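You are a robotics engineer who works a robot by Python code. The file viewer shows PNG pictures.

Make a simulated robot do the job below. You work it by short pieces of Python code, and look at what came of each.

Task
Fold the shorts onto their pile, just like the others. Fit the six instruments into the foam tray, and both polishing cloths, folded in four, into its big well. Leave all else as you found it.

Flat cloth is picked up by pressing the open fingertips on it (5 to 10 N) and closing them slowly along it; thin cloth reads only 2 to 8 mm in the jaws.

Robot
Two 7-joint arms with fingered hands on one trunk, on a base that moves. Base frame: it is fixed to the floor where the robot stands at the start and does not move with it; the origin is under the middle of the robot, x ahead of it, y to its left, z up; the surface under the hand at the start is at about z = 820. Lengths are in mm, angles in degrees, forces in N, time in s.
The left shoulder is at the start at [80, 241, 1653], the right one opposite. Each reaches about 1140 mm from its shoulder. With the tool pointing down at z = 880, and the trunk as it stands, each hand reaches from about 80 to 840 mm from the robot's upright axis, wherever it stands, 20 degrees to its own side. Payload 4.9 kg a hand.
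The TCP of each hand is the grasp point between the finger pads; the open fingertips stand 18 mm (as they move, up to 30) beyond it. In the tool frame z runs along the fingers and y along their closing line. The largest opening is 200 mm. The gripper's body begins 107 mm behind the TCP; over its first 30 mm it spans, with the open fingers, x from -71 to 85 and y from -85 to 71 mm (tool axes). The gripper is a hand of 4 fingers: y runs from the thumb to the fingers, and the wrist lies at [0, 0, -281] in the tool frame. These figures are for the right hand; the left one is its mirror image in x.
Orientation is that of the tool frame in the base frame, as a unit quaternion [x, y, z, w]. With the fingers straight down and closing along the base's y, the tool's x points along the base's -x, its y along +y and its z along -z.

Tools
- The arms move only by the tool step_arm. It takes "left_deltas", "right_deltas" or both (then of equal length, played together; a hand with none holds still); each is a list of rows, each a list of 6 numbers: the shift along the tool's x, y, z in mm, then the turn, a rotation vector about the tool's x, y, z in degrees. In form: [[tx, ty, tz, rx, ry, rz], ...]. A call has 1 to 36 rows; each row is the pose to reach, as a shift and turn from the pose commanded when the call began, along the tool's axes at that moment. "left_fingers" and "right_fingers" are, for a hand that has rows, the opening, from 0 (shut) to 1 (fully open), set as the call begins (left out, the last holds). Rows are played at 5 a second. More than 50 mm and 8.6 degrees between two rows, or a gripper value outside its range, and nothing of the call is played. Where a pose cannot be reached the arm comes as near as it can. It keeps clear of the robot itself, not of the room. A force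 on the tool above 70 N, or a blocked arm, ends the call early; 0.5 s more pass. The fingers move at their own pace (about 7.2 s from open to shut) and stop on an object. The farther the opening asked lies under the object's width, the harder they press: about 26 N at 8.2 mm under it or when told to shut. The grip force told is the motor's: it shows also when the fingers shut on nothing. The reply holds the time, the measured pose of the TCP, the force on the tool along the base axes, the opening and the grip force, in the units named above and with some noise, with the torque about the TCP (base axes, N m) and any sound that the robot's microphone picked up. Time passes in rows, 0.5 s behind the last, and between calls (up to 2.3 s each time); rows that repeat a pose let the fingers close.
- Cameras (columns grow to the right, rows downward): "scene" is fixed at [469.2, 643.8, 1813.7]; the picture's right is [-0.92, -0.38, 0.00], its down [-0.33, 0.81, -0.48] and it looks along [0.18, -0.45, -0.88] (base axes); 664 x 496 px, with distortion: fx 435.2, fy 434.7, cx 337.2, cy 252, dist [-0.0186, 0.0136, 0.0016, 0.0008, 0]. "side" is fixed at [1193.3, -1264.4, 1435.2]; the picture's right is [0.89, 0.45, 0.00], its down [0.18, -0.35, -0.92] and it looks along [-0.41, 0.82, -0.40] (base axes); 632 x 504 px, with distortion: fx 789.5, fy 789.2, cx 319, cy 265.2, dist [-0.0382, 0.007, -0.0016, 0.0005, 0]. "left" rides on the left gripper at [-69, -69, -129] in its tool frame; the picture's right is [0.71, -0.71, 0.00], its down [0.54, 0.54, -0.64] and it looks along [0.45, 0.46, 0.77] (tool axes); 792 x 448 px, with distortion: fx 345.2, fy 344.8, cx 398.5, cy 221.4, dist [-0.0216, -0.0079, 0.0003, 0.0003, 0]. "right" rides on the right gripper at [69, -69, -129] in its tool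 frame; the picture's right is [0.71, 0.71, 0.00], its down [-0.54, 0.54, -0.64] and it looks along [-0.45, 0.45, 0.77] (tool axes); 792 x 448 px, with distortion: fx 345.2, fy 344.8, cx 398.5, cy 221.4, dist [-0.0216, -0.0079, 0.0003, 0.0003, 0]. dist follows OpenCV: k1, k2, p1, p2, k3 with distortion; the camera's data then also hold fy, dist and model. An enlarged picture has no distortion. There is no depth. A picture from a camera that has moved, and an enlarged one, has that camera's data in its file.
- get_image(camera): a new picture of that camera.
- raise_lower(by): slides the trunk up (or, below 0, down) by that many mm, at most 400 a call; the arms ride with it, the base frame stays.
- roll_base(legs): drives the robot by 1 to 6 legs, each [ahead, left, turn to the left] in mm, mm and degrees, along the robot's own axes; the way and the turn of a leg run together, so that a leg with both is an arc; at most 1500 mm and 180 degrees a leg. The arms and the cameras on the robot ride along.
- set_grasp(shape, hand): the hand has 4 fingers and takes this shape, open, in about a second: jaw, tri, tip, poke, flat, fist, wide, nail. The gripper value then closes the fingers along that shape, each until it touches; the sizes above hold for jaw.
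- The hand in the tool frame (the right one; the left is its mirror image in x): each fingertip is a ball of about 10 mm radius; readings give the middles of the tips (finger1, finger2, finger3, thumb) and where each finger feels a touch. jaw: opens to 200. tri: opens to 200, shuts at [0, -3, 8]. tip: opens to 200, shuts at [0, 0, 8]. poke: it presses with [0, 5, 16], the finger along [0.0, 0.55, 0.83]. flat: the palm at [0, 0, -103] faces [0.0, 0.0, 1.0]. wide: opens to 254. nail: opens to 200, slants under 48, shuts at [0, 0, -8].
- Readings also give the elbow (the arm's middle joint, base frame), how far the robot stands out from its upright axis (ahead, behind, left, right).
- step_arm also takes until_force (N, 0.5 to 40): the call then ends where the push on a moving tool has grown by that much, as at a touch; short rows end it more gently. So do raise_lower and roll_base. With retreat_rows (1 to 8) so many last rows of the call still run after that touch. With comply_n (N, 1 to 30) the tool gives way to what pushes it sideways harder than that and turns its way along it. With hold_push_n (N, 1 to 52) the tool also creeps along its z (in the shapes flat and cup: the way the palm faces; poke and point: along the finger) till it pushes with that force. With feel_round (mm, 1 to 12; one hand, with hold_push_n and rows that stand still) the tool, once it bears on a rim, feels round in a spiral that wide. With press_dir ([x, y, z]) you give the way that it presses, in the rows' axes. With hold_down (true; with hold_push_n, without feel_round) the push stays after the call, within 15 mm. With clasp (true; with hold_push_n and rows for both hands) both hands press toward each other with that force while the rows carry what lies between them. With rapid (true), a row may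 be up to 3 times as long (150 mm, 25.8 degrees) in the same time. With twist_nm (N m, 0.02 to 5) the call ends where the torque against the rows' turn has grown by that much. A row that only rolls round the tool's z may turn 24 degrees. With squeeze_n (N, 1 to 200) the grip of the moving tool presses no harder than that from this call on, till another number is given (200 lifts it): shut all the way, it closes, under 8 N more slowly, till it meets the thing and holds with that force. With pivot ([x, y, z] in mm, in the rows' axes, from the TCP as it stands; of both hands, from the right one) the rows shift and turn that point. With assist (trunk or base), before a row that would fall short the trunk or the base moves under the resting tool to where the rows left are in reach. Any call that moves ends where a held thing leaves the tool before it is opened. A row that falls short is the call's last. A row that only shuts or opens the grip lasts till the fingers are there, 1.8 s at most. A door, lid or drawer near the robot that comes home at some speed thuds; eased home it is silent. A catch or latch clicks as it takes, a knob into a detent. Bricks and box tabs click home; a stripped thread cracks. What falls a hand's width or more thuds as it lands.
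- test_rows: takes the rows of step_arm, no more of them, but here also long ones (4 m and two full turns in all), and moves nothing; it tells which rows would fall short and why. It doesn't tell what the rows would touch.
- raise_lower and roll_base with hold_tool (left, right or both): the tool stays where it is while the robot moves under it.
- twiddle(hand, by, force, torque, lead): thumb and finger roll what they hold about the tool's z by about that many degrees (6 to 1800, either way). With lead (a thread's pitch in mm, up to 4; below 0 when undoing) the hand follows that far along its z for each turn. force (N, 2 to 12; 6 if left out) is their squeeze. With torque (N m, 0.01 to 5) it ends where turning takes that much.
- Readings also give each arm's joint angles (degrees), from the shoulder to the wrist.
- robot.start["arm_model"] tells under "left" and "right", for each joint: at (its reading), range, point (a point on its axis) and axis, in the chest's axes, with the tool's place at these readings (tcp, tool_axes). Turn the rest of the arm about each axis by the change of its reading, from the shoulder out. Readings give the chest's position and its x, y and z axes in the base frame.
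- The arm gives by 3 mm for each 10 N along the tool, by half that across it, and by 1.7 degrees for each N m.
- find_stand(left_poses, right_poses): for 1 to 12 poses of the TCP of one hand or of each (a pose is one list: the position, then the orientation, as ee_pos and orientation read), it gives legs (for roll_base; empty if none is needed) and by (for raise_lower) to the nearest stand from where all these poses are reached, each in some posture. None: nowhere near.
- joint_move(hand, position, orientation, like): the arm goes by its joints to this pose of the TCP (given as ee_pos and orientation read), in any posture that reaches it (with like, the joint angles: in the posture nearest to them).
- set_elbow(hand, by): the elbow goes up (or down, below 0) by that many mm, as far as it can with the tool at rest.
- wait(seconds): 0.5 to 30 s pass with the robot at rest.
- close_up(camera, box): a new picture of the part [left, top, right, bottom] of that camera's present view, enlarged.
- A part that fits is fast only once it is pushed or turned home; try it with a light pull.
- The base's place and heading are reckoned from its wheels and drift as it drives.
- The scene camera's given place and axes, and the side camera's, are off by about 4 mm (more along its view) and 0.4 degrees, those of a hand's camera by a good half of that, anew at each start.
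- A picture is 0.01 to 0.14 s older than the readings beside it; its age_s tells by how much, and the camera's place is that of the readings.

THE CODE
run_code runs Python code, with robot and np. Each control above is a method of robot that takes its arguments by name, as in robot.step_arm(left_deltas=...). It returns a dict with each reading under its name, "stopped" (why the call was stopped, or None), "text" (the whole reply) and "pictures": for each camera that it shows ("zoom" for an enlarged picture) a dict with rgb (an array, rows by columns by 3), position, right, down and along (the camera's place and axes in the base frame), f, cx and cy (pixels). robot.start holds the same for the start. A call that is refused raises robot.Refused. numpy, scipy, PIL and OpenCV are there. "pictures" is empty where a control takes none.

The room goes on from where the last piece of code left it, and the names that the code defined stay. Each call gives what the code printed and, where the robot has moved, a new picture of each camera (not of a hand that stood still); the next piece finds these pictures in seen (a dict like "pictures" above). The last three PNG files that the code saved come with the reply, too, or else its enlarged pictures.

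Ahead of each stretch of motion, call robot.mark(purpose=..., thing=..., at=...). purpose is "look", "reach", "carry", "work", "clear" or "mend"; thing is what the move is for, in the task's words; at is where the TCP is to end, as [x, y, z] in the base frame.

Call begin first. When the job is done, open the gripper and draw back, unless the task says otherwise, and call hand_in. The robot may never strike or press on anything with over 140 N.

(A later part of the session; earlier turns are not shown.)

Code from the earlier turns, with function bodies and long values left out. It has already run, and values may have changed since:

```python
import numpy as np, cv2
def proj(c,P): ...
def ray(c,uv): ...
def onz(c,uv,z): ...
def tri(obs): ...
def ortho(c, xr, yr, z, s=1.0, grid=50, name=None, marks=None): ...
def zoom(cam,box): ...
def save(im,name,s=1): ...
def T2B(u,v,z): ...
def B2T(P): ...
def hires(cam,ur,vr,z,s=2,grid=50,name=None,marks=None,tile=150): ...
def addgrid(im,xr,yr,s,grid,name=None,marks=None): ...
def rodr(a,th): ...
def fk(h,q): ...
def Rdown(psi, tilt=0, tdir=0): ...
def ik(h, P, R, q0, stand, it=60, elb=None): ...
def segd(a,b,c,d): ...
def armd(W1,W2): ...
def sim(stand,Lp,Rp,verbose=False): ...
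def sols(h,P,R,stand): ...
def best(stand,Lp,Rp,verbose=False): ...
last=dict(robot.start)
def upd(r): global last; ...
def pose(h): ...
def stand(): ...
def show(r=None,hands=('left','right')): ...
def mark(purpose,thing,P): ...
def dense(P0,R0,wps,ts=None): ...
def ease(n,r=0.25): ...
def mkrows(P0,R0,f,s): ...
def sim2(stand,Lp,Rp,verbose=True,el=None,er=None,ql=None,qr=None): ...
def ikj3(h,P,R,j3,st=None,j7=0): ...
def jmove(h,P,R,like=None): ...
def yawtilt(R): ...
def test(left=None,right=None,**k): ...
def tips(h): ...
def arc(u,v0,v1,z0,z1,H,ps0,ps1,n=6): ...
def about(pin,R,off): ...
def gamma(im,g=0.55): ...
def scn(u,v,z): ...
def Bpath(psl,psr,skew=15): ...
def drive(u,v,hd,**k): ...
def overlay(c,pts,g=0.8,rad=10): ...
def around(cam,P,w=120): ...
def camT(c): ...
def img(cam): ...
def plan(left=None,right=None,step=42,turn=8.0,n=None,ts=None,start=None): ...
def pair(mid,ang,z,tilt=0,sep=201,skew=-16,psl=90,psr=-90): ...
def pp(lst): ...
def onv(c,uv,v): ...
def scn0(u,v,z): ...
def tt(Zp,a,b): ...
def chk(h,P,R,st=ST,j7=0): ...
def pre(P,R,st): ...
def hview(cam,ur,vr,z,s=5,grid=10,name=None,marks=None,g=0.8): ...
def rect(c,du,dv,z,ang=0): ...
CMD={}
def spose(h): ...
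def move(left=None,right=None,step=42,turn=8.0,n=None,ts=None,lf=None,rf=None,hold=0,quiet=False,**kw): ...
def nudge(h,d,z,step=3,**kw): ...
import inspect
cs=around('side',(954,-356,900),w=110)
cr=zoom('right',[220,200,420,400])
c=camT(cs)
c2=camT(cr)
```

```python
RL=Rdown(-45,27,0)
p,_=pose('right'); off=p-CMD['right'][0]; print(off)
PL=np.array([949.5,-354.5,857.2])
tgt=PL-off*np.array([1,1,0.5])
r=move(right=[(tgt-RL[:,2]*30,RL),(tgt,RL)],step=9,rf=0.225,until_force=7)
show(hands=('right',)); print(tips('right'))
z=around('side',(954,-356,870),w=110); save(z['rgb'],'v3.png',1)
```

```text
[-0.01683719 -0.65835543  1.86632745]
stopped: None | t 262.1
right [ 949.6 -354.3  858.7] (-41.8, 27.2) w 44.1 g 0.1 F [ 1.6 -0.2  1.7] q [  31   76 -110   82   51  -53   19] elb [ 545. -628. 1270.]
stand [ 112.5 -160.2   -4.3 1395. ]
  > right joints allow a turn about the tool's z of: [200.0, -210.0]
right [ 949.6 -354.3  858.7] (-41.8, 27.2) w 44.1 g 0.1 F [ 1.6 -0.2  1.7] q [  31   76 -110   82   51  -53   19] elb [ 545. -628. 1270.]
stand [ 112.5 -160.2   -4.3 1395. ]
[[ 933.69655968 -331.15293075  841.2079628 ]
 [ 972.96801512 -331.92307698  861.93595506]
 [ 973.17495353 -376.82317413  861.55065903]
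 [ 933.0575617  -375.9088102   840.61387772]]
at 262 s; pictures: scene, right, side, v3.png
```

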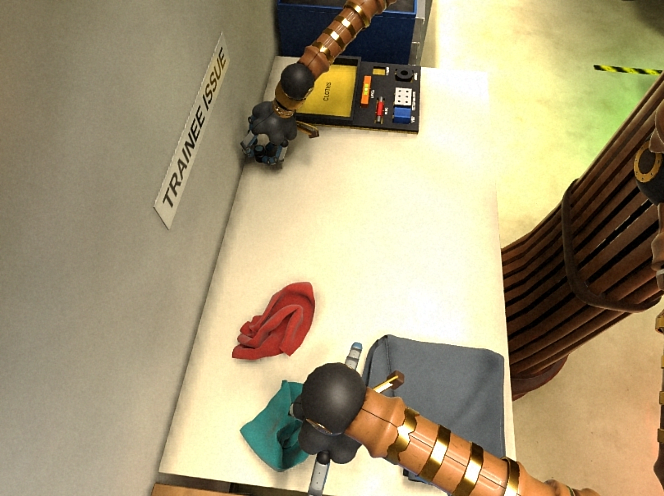

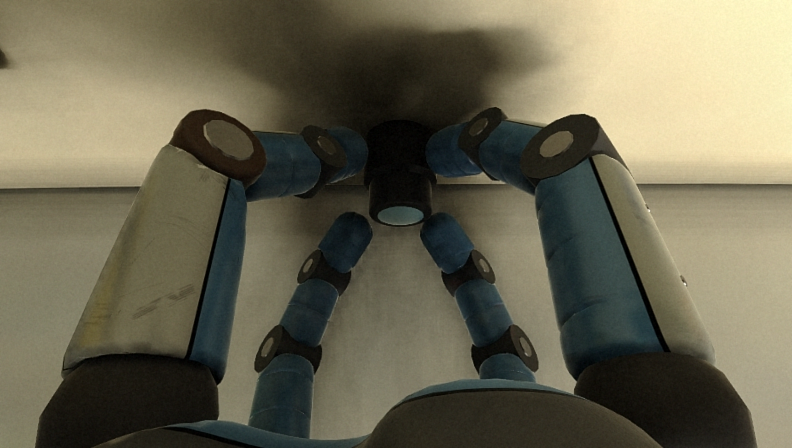

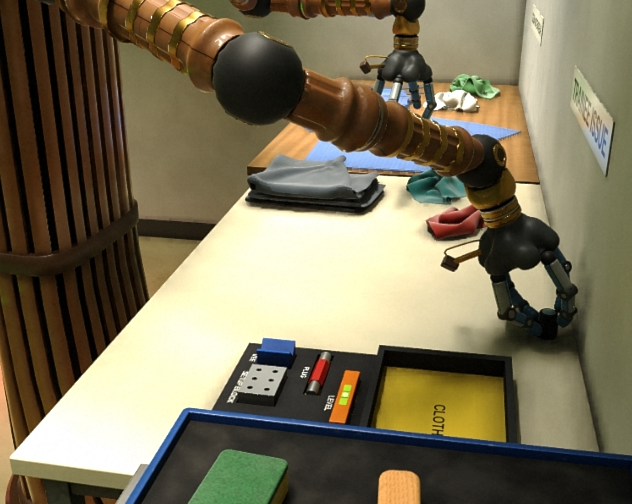

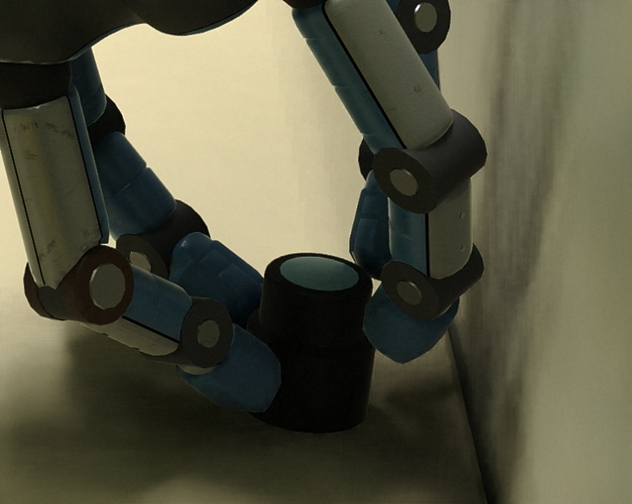

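```python
d=RL.T@np.array([0,0,-1.2])
r=upd(robot.step_arm(right_deltas=[list(d)+[0,0,0]]*5,right_fingers=0.0,squeeze_n=8))
CMD['right']=(CMD['right'][0]+[0,0,-1.2],CMD['right'][1])
show(hands=('right',)); print(tips('right'),r.get('right_touch'))
z=around('side',(954,-356,870),w=110); save(z['rgb'],'v3.png',1)
```

```text
right [ 949.7 -354.2  857.1] (-41.8, 27.2) w 31.9 g 5.5 F [1.7 0.5 1.4] q [  31   76 -110   82   51  -53   19] elb [ 545. -627. 1269.]
stand [ 112.5 -160.2   -4.3 1395. ]
[[ 938.33007229 -336.52878371  842.50324853]
 [ 968.52287378 -336.40859861  859.24810725]
 [ 969.23723157 -371.40585652  858.28289673]
 [ 938.59275677 -371.59672897  841.64289277]] [[18.2, -1.1, 10.2], [-1.9, 18.5, 5.4], [-18.1, 0.5, 6.6], [-1.2, -16.9, 10.5]]
at 263 s; pictures: scene, right, side, v3.png
```

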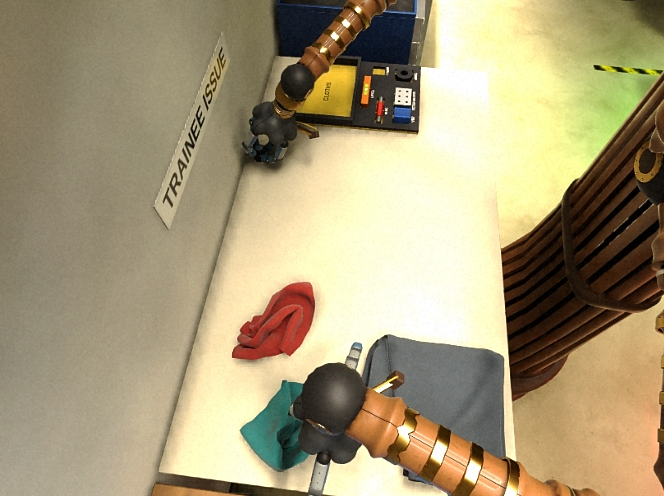

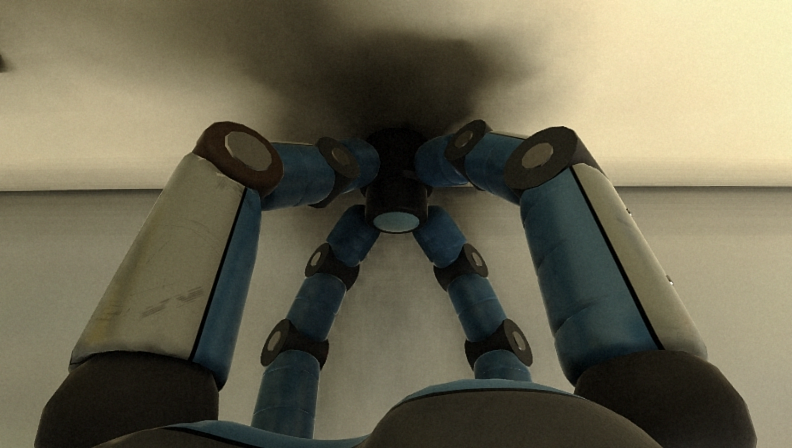

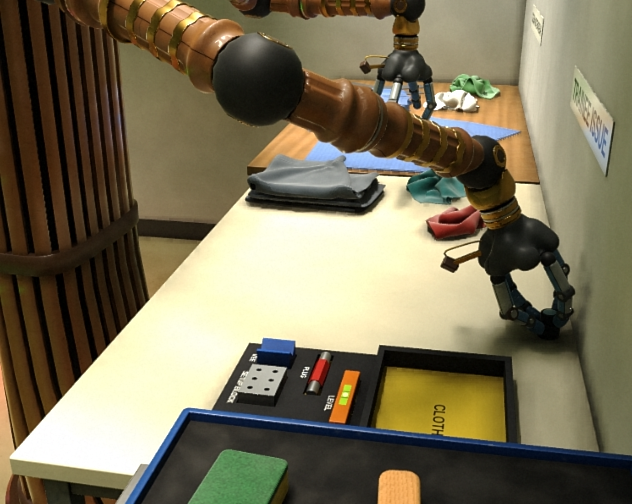

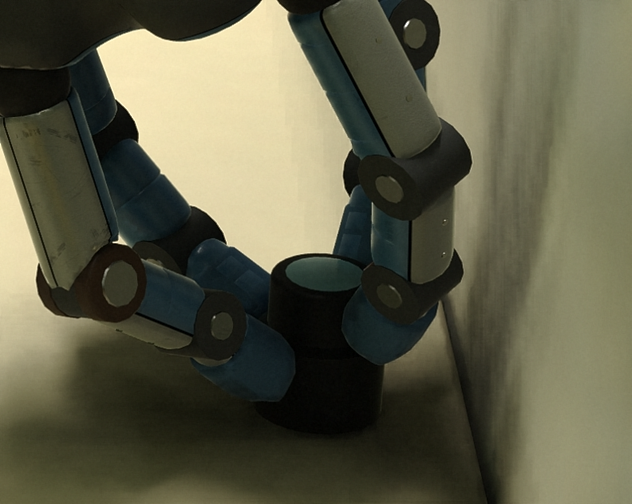

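```python
p,R=pose('right')
# loupe axis relative to TCP
axis=np.array([955.5,-354.0]); rel=axis-p[:2]; print(rel)
from scipy.spatial.transform import Rotation as Rot
def Rz(a): return Rot.from_euler('z',a,degrees=True).as_matrix()
R2=Rz(-10)@RL
rel2=Rz(-10)[:2,:2]@rel
WLp=np.array([631.5-rel2[0],-762-rel2[1],857.1+8.5])
print(WLp)
path=[(np.array([940,-356,885.]),RL),(np.array([890,-400,925.]),RL),(np.array([660,-720,925.]),R2),(WLp+[0,0,35],R2),(WLp+[0,0,16],R2)]
t=test(right=path+[(WLp,R2)]); print(t['text'])
print(chk('right',WLp,R2,stand()))
```

```text
[5.83771616 0.18284352]
[ 625.71922142 -761.16635695  865.6       ]
19 rows; every row is in reach
every row is in reach
right fingertips at the last pose, as now bent (base frame): [[799.0, -543.0, 851.0], [830.0, -540.0, 868.0], [834.0, -575.0, 867.0], [803.0, -579.0, 851.0]]
right [ 626. -761.  866.] [  96   78 -120  113   47  -46   -4] 0 [ 134. -839. 1284.]
None
at 263 s; pictures: scene, side
```

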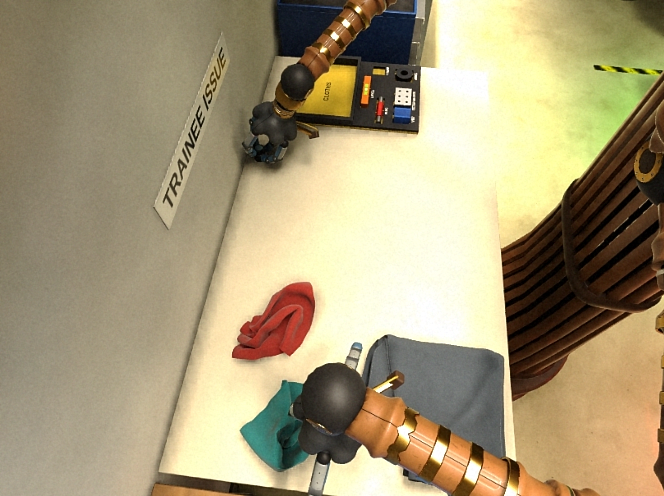

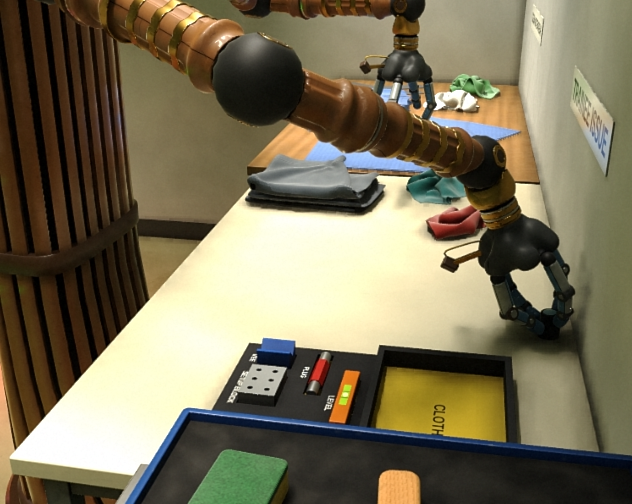

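```python
am=robot.start['arm_model']['right']
print([j['range'] for j in (am['joints'] if isinstance(am,dict) and 'joints' in am else am)] if True else '')
mark('carry','loupe',WLp)
R2=Rz(-15)@RL
rel2=Rz(-15)[:2,:2]@rel
WLp=np.array([631.5-rel2[0],-762-rel2[1],857.1+8.5])
r=move(right=[(np.array([942,-356,880.]),RL),(np.array([890,-400,928.]),RL),(np.array([660,-715,930.]),R2),(WLp+[0,0,45],R2)],step=32,turn=6,hold=1)
show(hands=('right',))
z=around('side',(631,-762,880),w=110); save(z['rgb'],'v3.png',1)
p,R=pose('right'); zb=p[2]-36.1
hview('right',(580,690),(-815,-705),839.5,s=7,grid=10,name='v1.png',marks=[np.array([631.5,-762,839.5])])
hview('right',(580,690),(-815,-705),zb+42,s=7,grid=10,name='v2.png')
```

```text
Traceback (most recent call last):
  File "code91", line 2, in <module>
    print([j['range'] for j in (am['joints'] if isinstance(am,dict) and 'joints' in am else am)] if True else '')
           ~^^^^^^^^^
TypeError: string indices must be integers, not 'str'
at 263 s; pictures: none, as the robot has not moved
```

```python
print(am.keys(), am.get('range'))
mark('carry','loupe',WLp)
R2=Rz(-15)@RL
rel2=Rz(-15)[:2,:2]@rel
WLp=np.array([631.5-rel2[0],-762-rel2[1],857.1+8.5])
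r=move(right=[(np.array([942,-356,880.]),RL),(np.array([890,-400,928.]),RL),(np.array([660,-715,930.]),R2),(WLp+[0,0,45],R2)],step=32,turn=6,hold=1)
show(hands=('right',))
z=around('side',(631,-762,880),w=110); save(z['rgb'],'v3.png',1)
p,R=pose('right'); zb=p[2]-36.1
hview('right',(580,690),(-815,-705),839.5,s=7,grid=10,name='v1.png',marks=[np.array([631.5,-762,839.5])])
hview('right',(580,690),(-815,-705),zb+42,s=7,grid=10,name='v2.png')
```

```text
dict_keys(['at', 'range', 'point', 'axis', 'slides', 'tcp', 'tool_axes']) [[-107.0, 107.0], [-66.0, 124.0], [-147.0, 147.0], [2.0, 147.0], [-164.0, 164.0], [-115.0, 115.0], [-172.0, 172.0]]
stopped: None | t 268.9
right [ 626.6 -761.9  909.4] (-56.6, 27.3) w 31.9 g 5.2 F [2.1 0.5 0.7] q [  91   90 -124  118   46  -42   14] elb [ 168. -857. 1375.]
stand [ 112.5 -160.2   -4.3 1395. ]
  > right_touch: [[18.4, -1.5, 10.1], [-1.7, 17.7, 6.1], [-17.9, 1.2, 6.2], [-0.2, -17.4, 9.4]]
  > right joints allow a turn about the tool's z of: [190.0, -230.0]
right [ 626.6 -761.9  909.4] (-56.6, 27.3) w 31.9 g 5.2 F [2.1 0.5 0.7] q [  91   90 -124  118   46  -42   14] elb [ 168. -857. 1375.]
stand [ 112.5 -160.2   -4.3 1395. ]
at 269 s; pictures: scene, right, side, v3.png, v1.png, v2.png
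```

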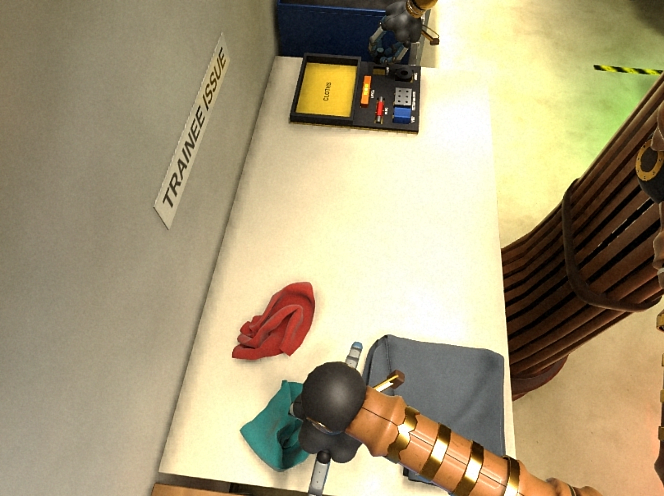

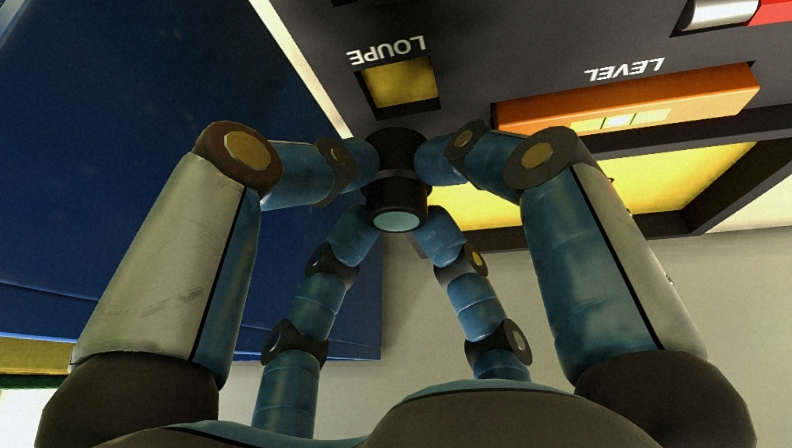

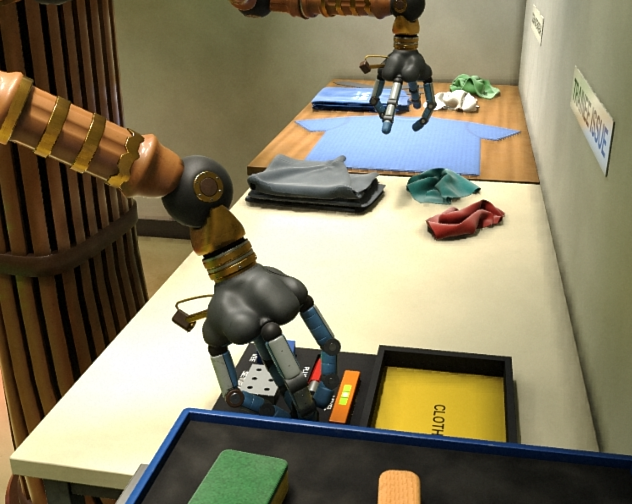

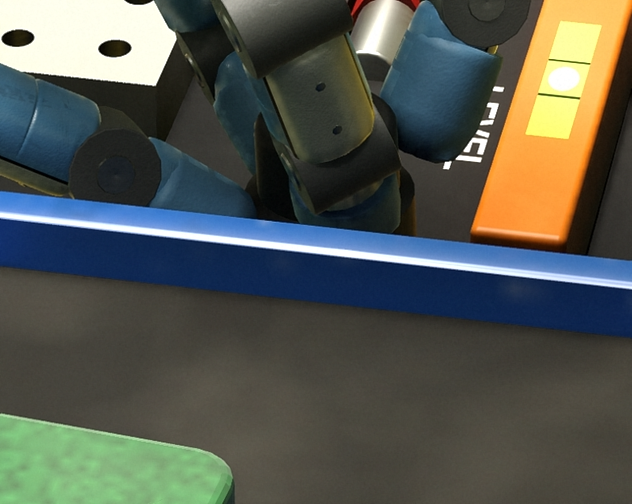

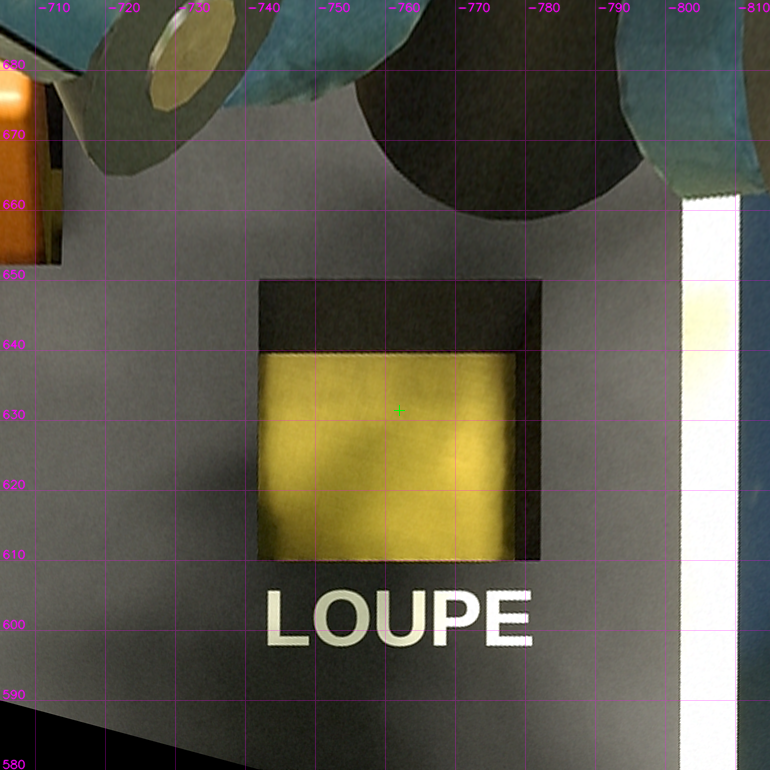

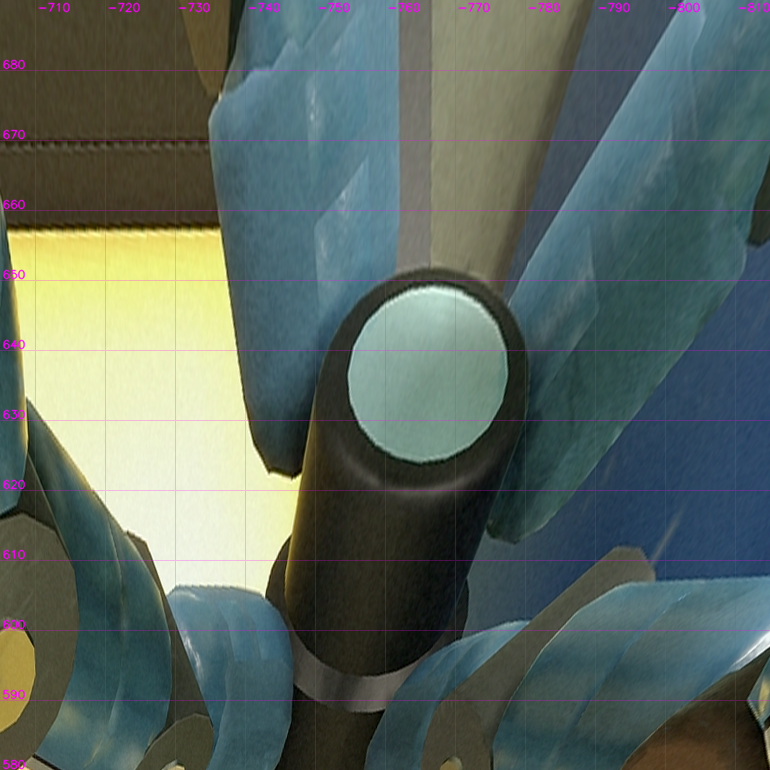

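```python
c=img('right'); print(c['position'])
cz=camT(zoom('right',[330,60,470,240]))
im=gamma(cz['rgb'],0.6) if True else None
import cv2
im=np.ascontiguousarray(im)
def circ(C,rad,col):
    a=np.linspace(0,2*np.pi,60)
    P=np.c_[C[0]+rad*np.cos(a),C[1]+rad*np.sin(a),np.full(60,C[2])]
    for q in proj(cz,P): cv2.circle(im,(int(round(q[0])),int(round(q[1]))),1,col,-1)
circ((632.2,-763.2,zb),18,(255,0,0)); circ((632.2,-763.2,zb+24),18,(0,255,0)); circ((632.2,-763.2,zb+42),15,(255,255,0))
save(im,'v1.png',1.5)
hview('right',(580,690),(-815,-705),zb,s=7,grid=10,name='v2.png')
```

```text
[ 485.92259239 -725.23270348  980.6       ]
at 269 s; pictures: v1.png, v2.png
```

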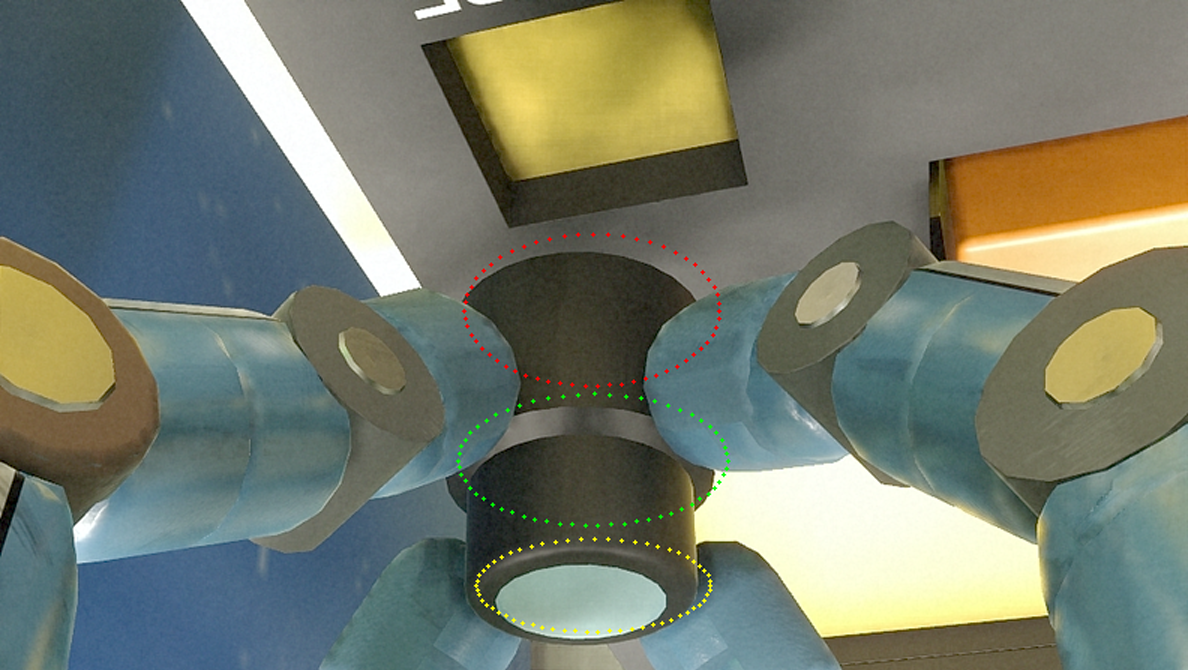

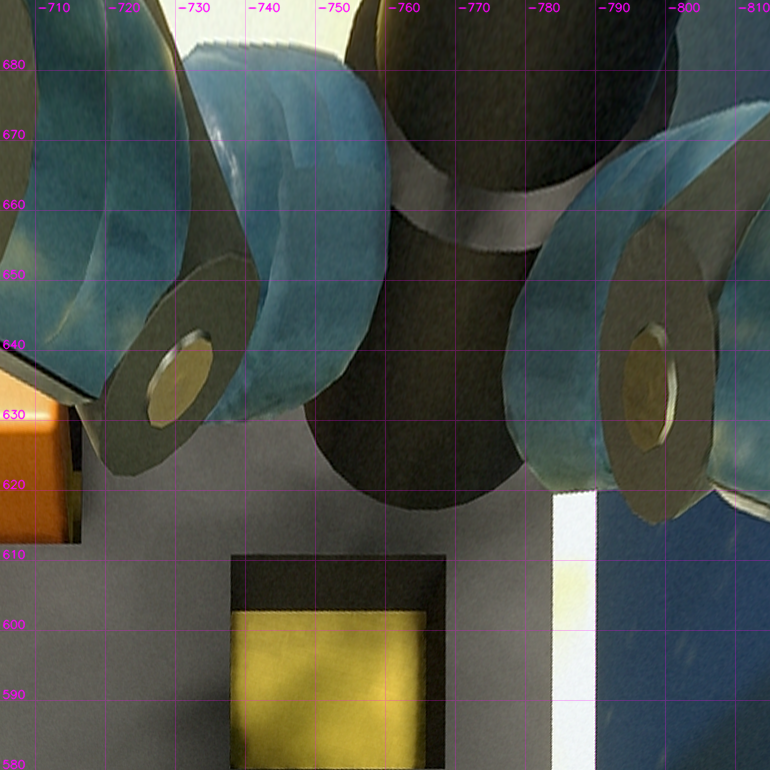

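```python
p,R=pose('right')
T=np.array(last['right_touch']); W=(R@T.T).T+p; print(W)
from scipy.optimize import least_squares
rad=np.array([18,15,15,18.])
s=least_squares(lambda x:np.hypot(W[:,0]-x[0],W[:,1]-x[1])-rad+x[2],[632,-763,0]); print(s.x,s.fun)
B=tips('right'); s=least_squares(lambda x:np.hypot(B[:,0]-x[0],B[:,1]-x[1])-rad-x[2],[632,-763,10]); print(s.x,s.fun)
```

```text
[[ 622.0376653  -748.27815127  894.02715183]
 [ 643.95618211 -754.85466915  910.30529772]
 [ 637.85747524 -777.15773053  910.02382383]
 [ 617.07720839 -772.20941822  895.42297745]]
[ 632.10155081 -763.2665125     0.22238868] [ 0.27599674 -0.24174562  0.25889773 -0.29314885]
[ 632.60619958 -763.41219797    6.71398455] [ 0.07232437 -0.06317759  0.06819716 -0.07734393]
at 269 s; pictures: none, as the robot has not moved
```

```python
r=nudge('right',(-4.8,3.4),879.8,step=10)
show(hands=('right',))
p,R=pose('right'); zb=p[2]-36.1
hview('right',(590,670),(-800,-720),839.5,s=9,grid=5,name='v1.png')
hview('right',(590,670),(-800,-720),zb,s=9,grid=5,name='v2.png')
```

```text
stopped: None | t 270.5
right [ 621.9 -757.6  879.6] (-56.7, 27.2) w 31.9 g 6.0 F [ 2.1 -0.8  0.8] q [  91   87 -125  117   42  -43   15] elb [ 165. -855. 1347.]
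stand [ 112.5 -160.2   -4.3 1395. ]
  > right_touch: [[18.1, -0.8, 9.8], [-2.1, 18.1, 5.8], [-18.1, 0.7, 5.7], [0.1, -17.5, 10.5]]
  > right joints allow a turn about the tool's z of: [190.0, -230.0]
right [ 621.9 -757.6  879.6] (-56.7, 27.2) w 31.9 g 6.0 F [ 2.1 -0.8  0.8] q [  91   87 -125  117   42  -43   15] elb [ 165. -855. 1347.]
stand [ 112.5 -160.2   -4.3 1395. ]
at 271 s; pictures: scene, right, side, v1.png, v2.png
```

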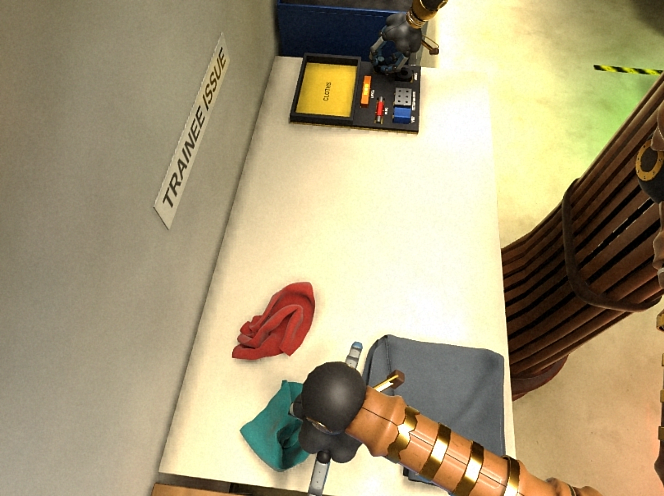

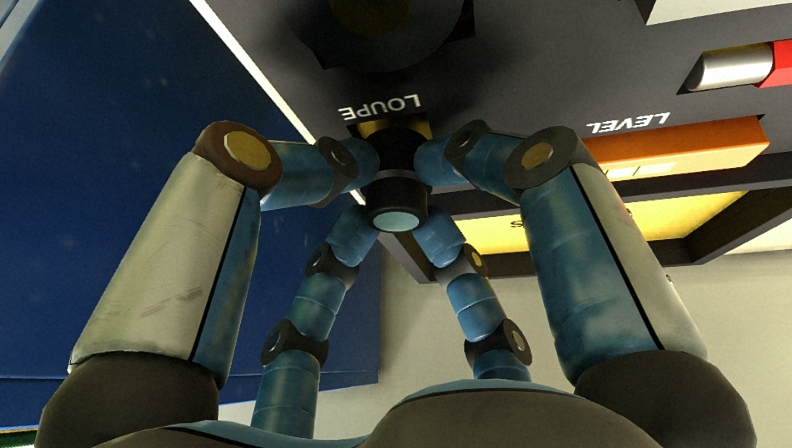

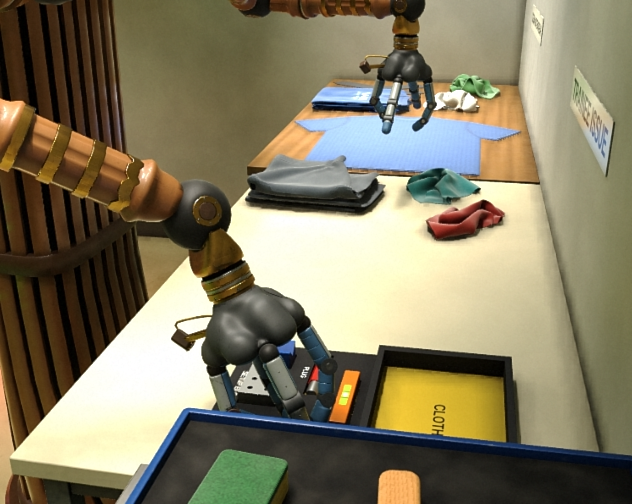

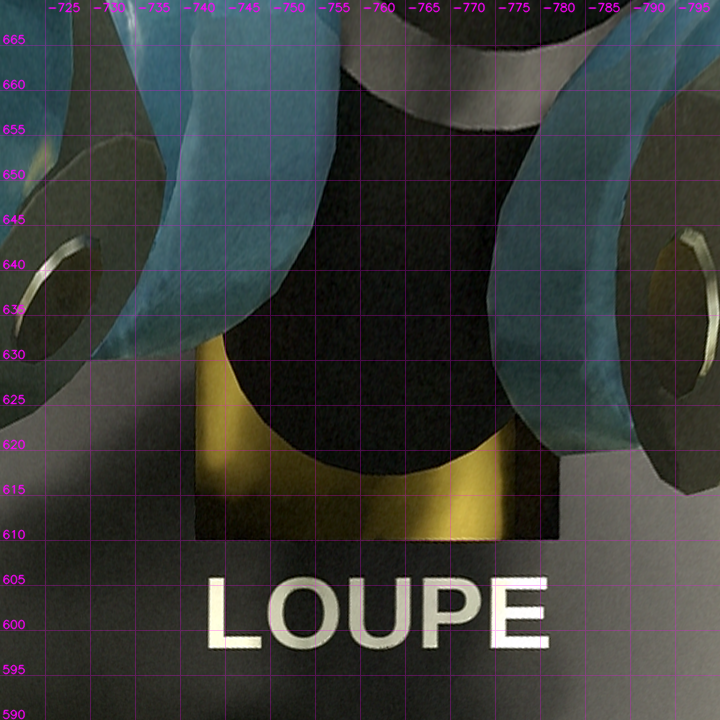

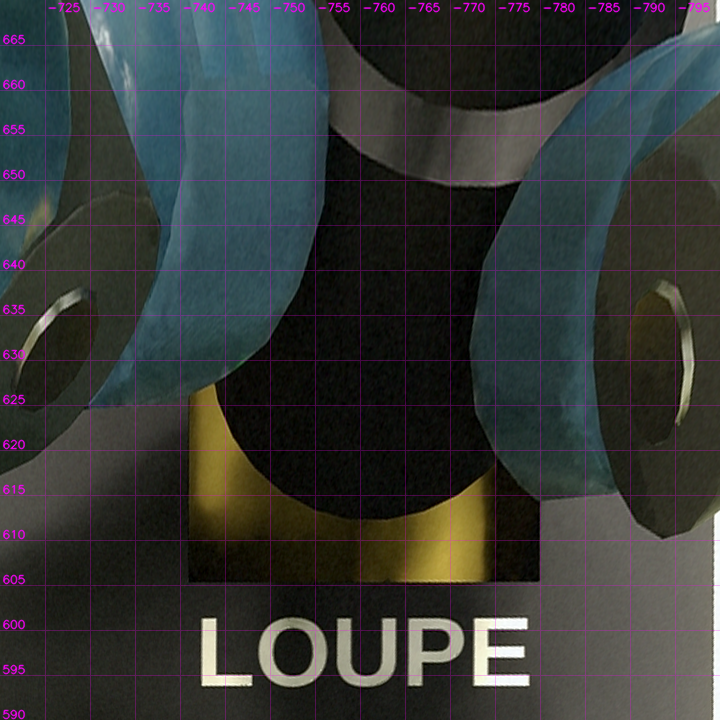

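```python
r=nudge('right',(0,-0.6),866.2,step=3,until_force=6)
show(hands=('right',))
p,R=pose('right'); zb=p[2]-36.1
hview('right',(590,670),(-800,-720),839.5,s=9,grid=5,name='v1.png')
```

```text
stopped: None | t 272.1
right [ 621.6 -758.8  866.6] (-56.6, 27.3) w 31.9 g 5.7 F [ 2.2 -0.3  1.8] q [  90   86 -127  115   41  -42   16] elb [ 169. -854. 1341.]
stand [ 112.5 -160.2   -4.3 1394.9]
  > right_touch: [[18.3, -1.0, 9.5], [-2.6, 17.4, 5.6], [-17.1, 0.8, 5.9], [0.2, -18.0, 10.0]]
  > right joints allow a turn about the tool's z of: [190.0, -230.0]
right [ 621.6 -758.8  866.6] (-56.6, 27.3) w 31.9 g 5.7 F [ 2.2 -0.3  1.8] q [  90   86 -127  115   41  -42   16] elb [ 169. -854. 1341.]
stand [ 112.5 -160.2   -4.3 1394.9]
at 272 s; pictures: scene, right, side, v1.png
```

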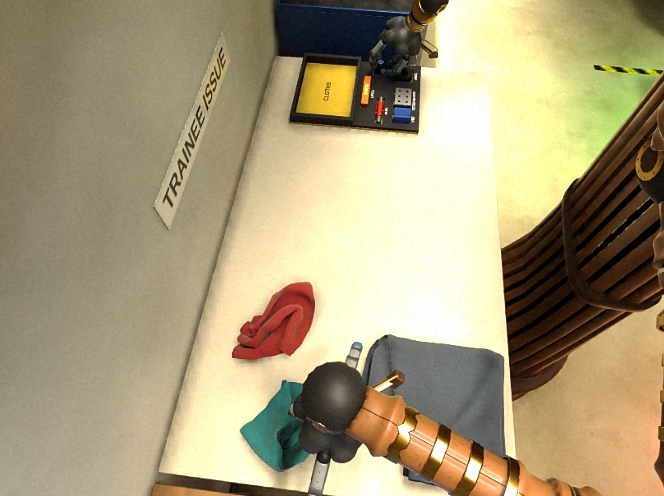

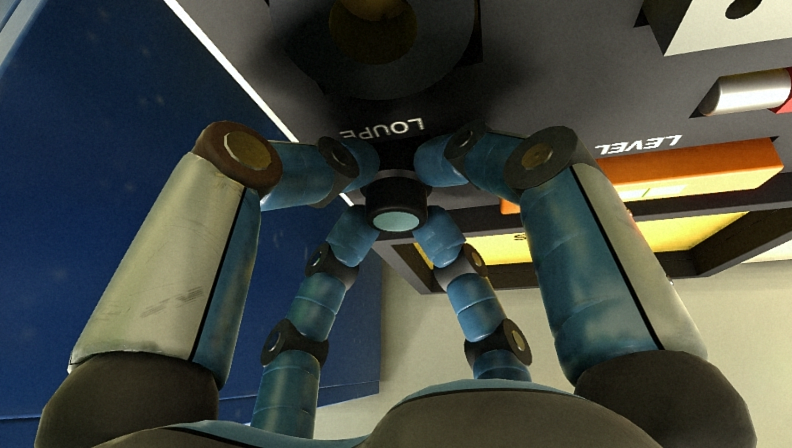

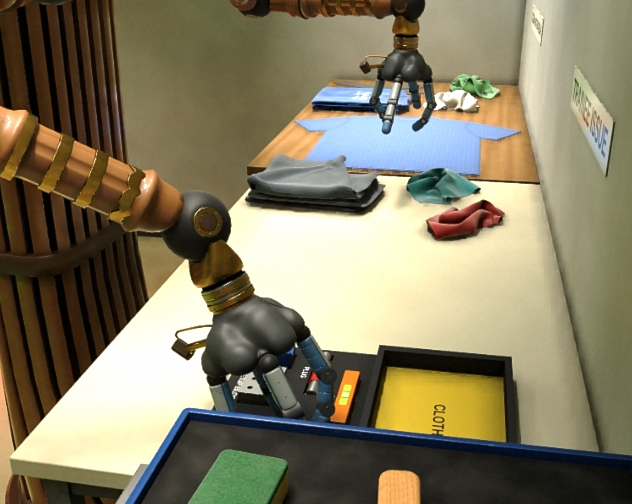

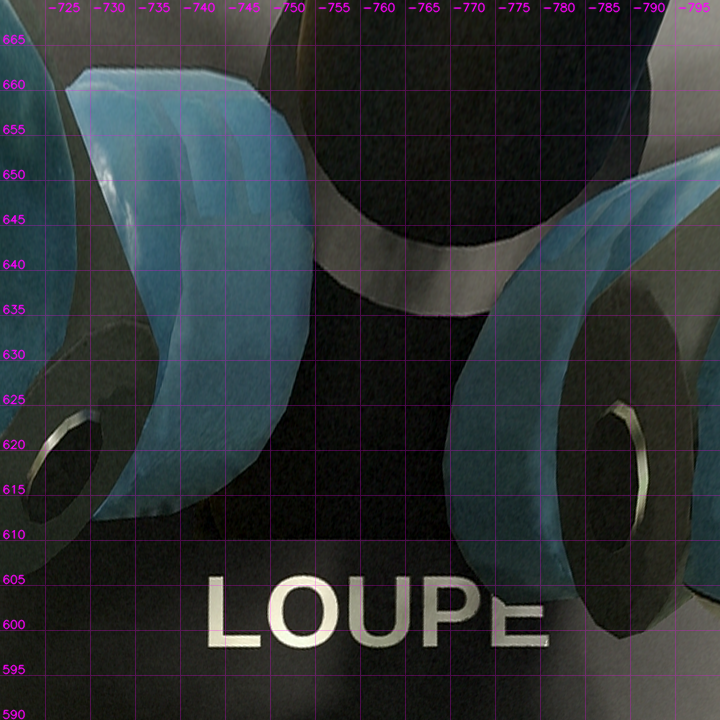

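```python
mark('clear','loupe',(612,-750,925))
P0,R0=CMD['right']
W=[np.zeros(3),np.array([0,0,0.5]),np.array([0,0,1.5]),np.array([-1,0,7.]),np.array([-3,1,18.]),np.array([-7,3,36.]),np.array([-10,8,58.])]
r=upd(robot.step_arm(right_deltas=[list(R0.T@w)+[0,0,0] for w in W],right_fingers=0.23))
CMD['right']=(P0+W[-1],R0)
show(hands=('right',))
hview('right',(590,680),(-805,-715),871.5,s=8,grid=5,name='v1.png')
hires('scene',(480,920),(-820,-480),850,s=2,grid=50,name='v2.png')
```

```text
right [ 612.4 -750.9  923.7] (-56.6, 27.3) w 46.4 g 0.1 F [ 2.1 -0.5  1.3] q [  92   92 -123  122   45  -44   16] elb [ 155. -856. 1385.]
stand [ 112.5 -160.2   -4.3 1394.9]
at 275 s; pictures: scene, right, side, v1.png, v2.png
```

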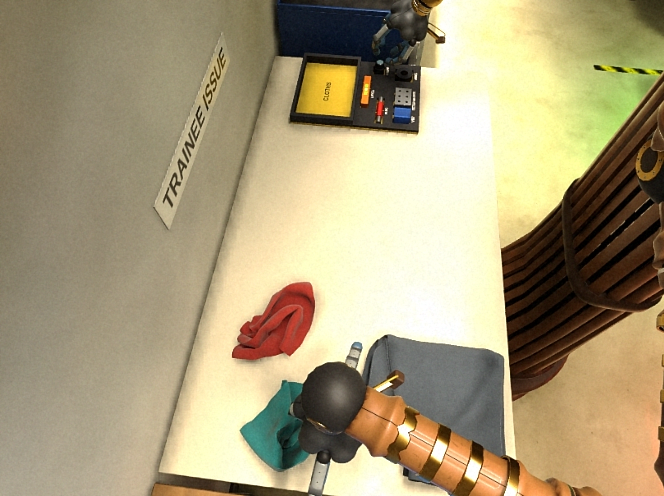

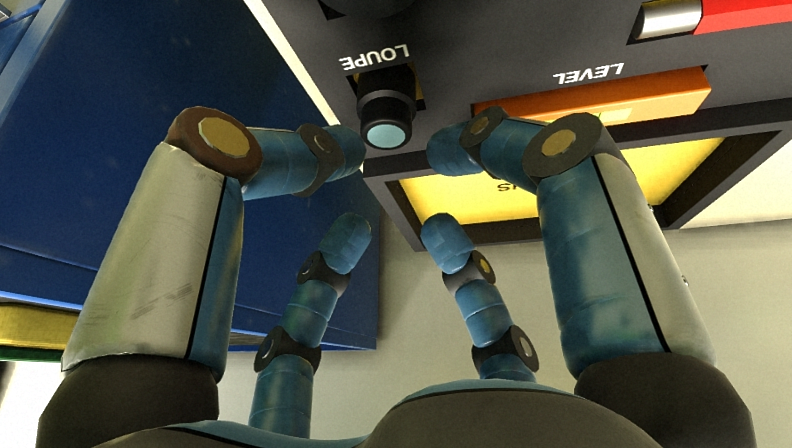

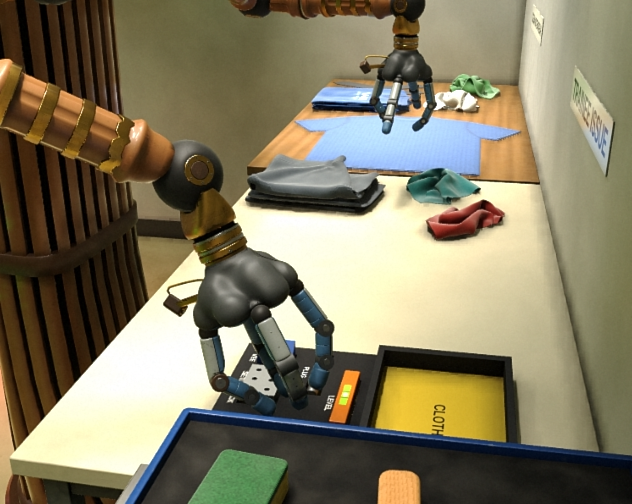

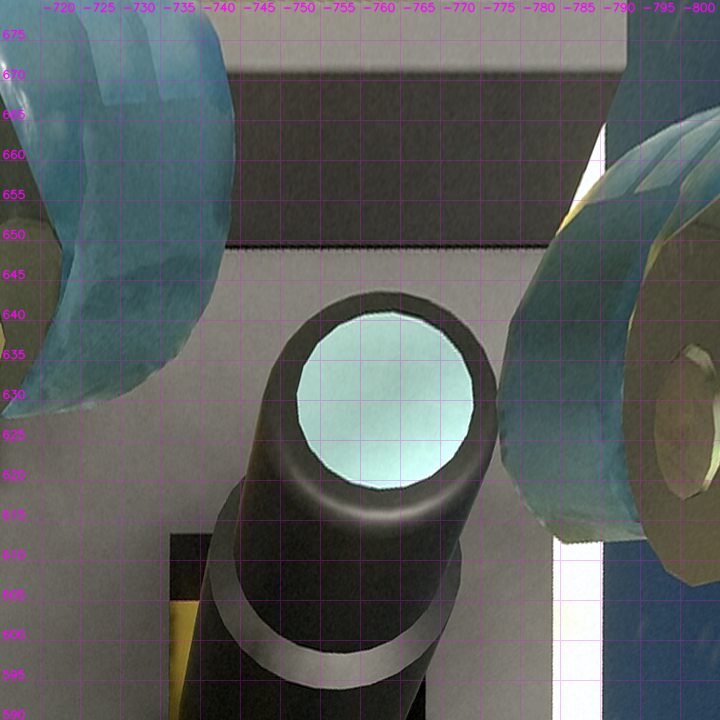

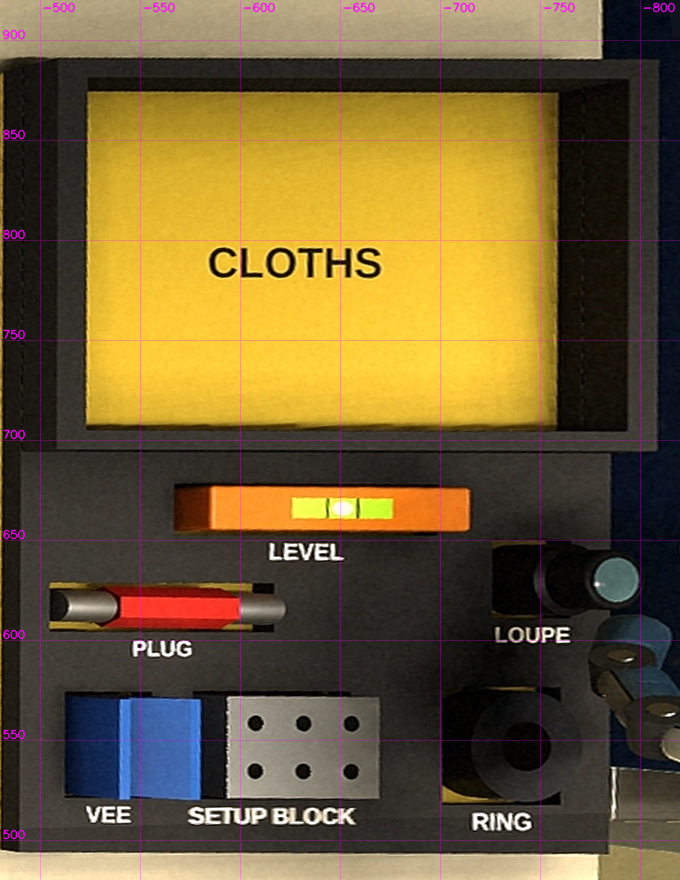

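```python
hires('scene',(690,930),(20,270),830,s=4,grid=20,name='c1.png',tile=110)
z=around('side',(815,145,835),w=110); save(gamma(z['rgb'],0.75),'c2.png',2)
l=img('left'); save(gamma(l['rgb'],0.8),'c3.png',1.6)
```

```text
at 275 s; pictures: c1.png, c2.png, c3.png
```

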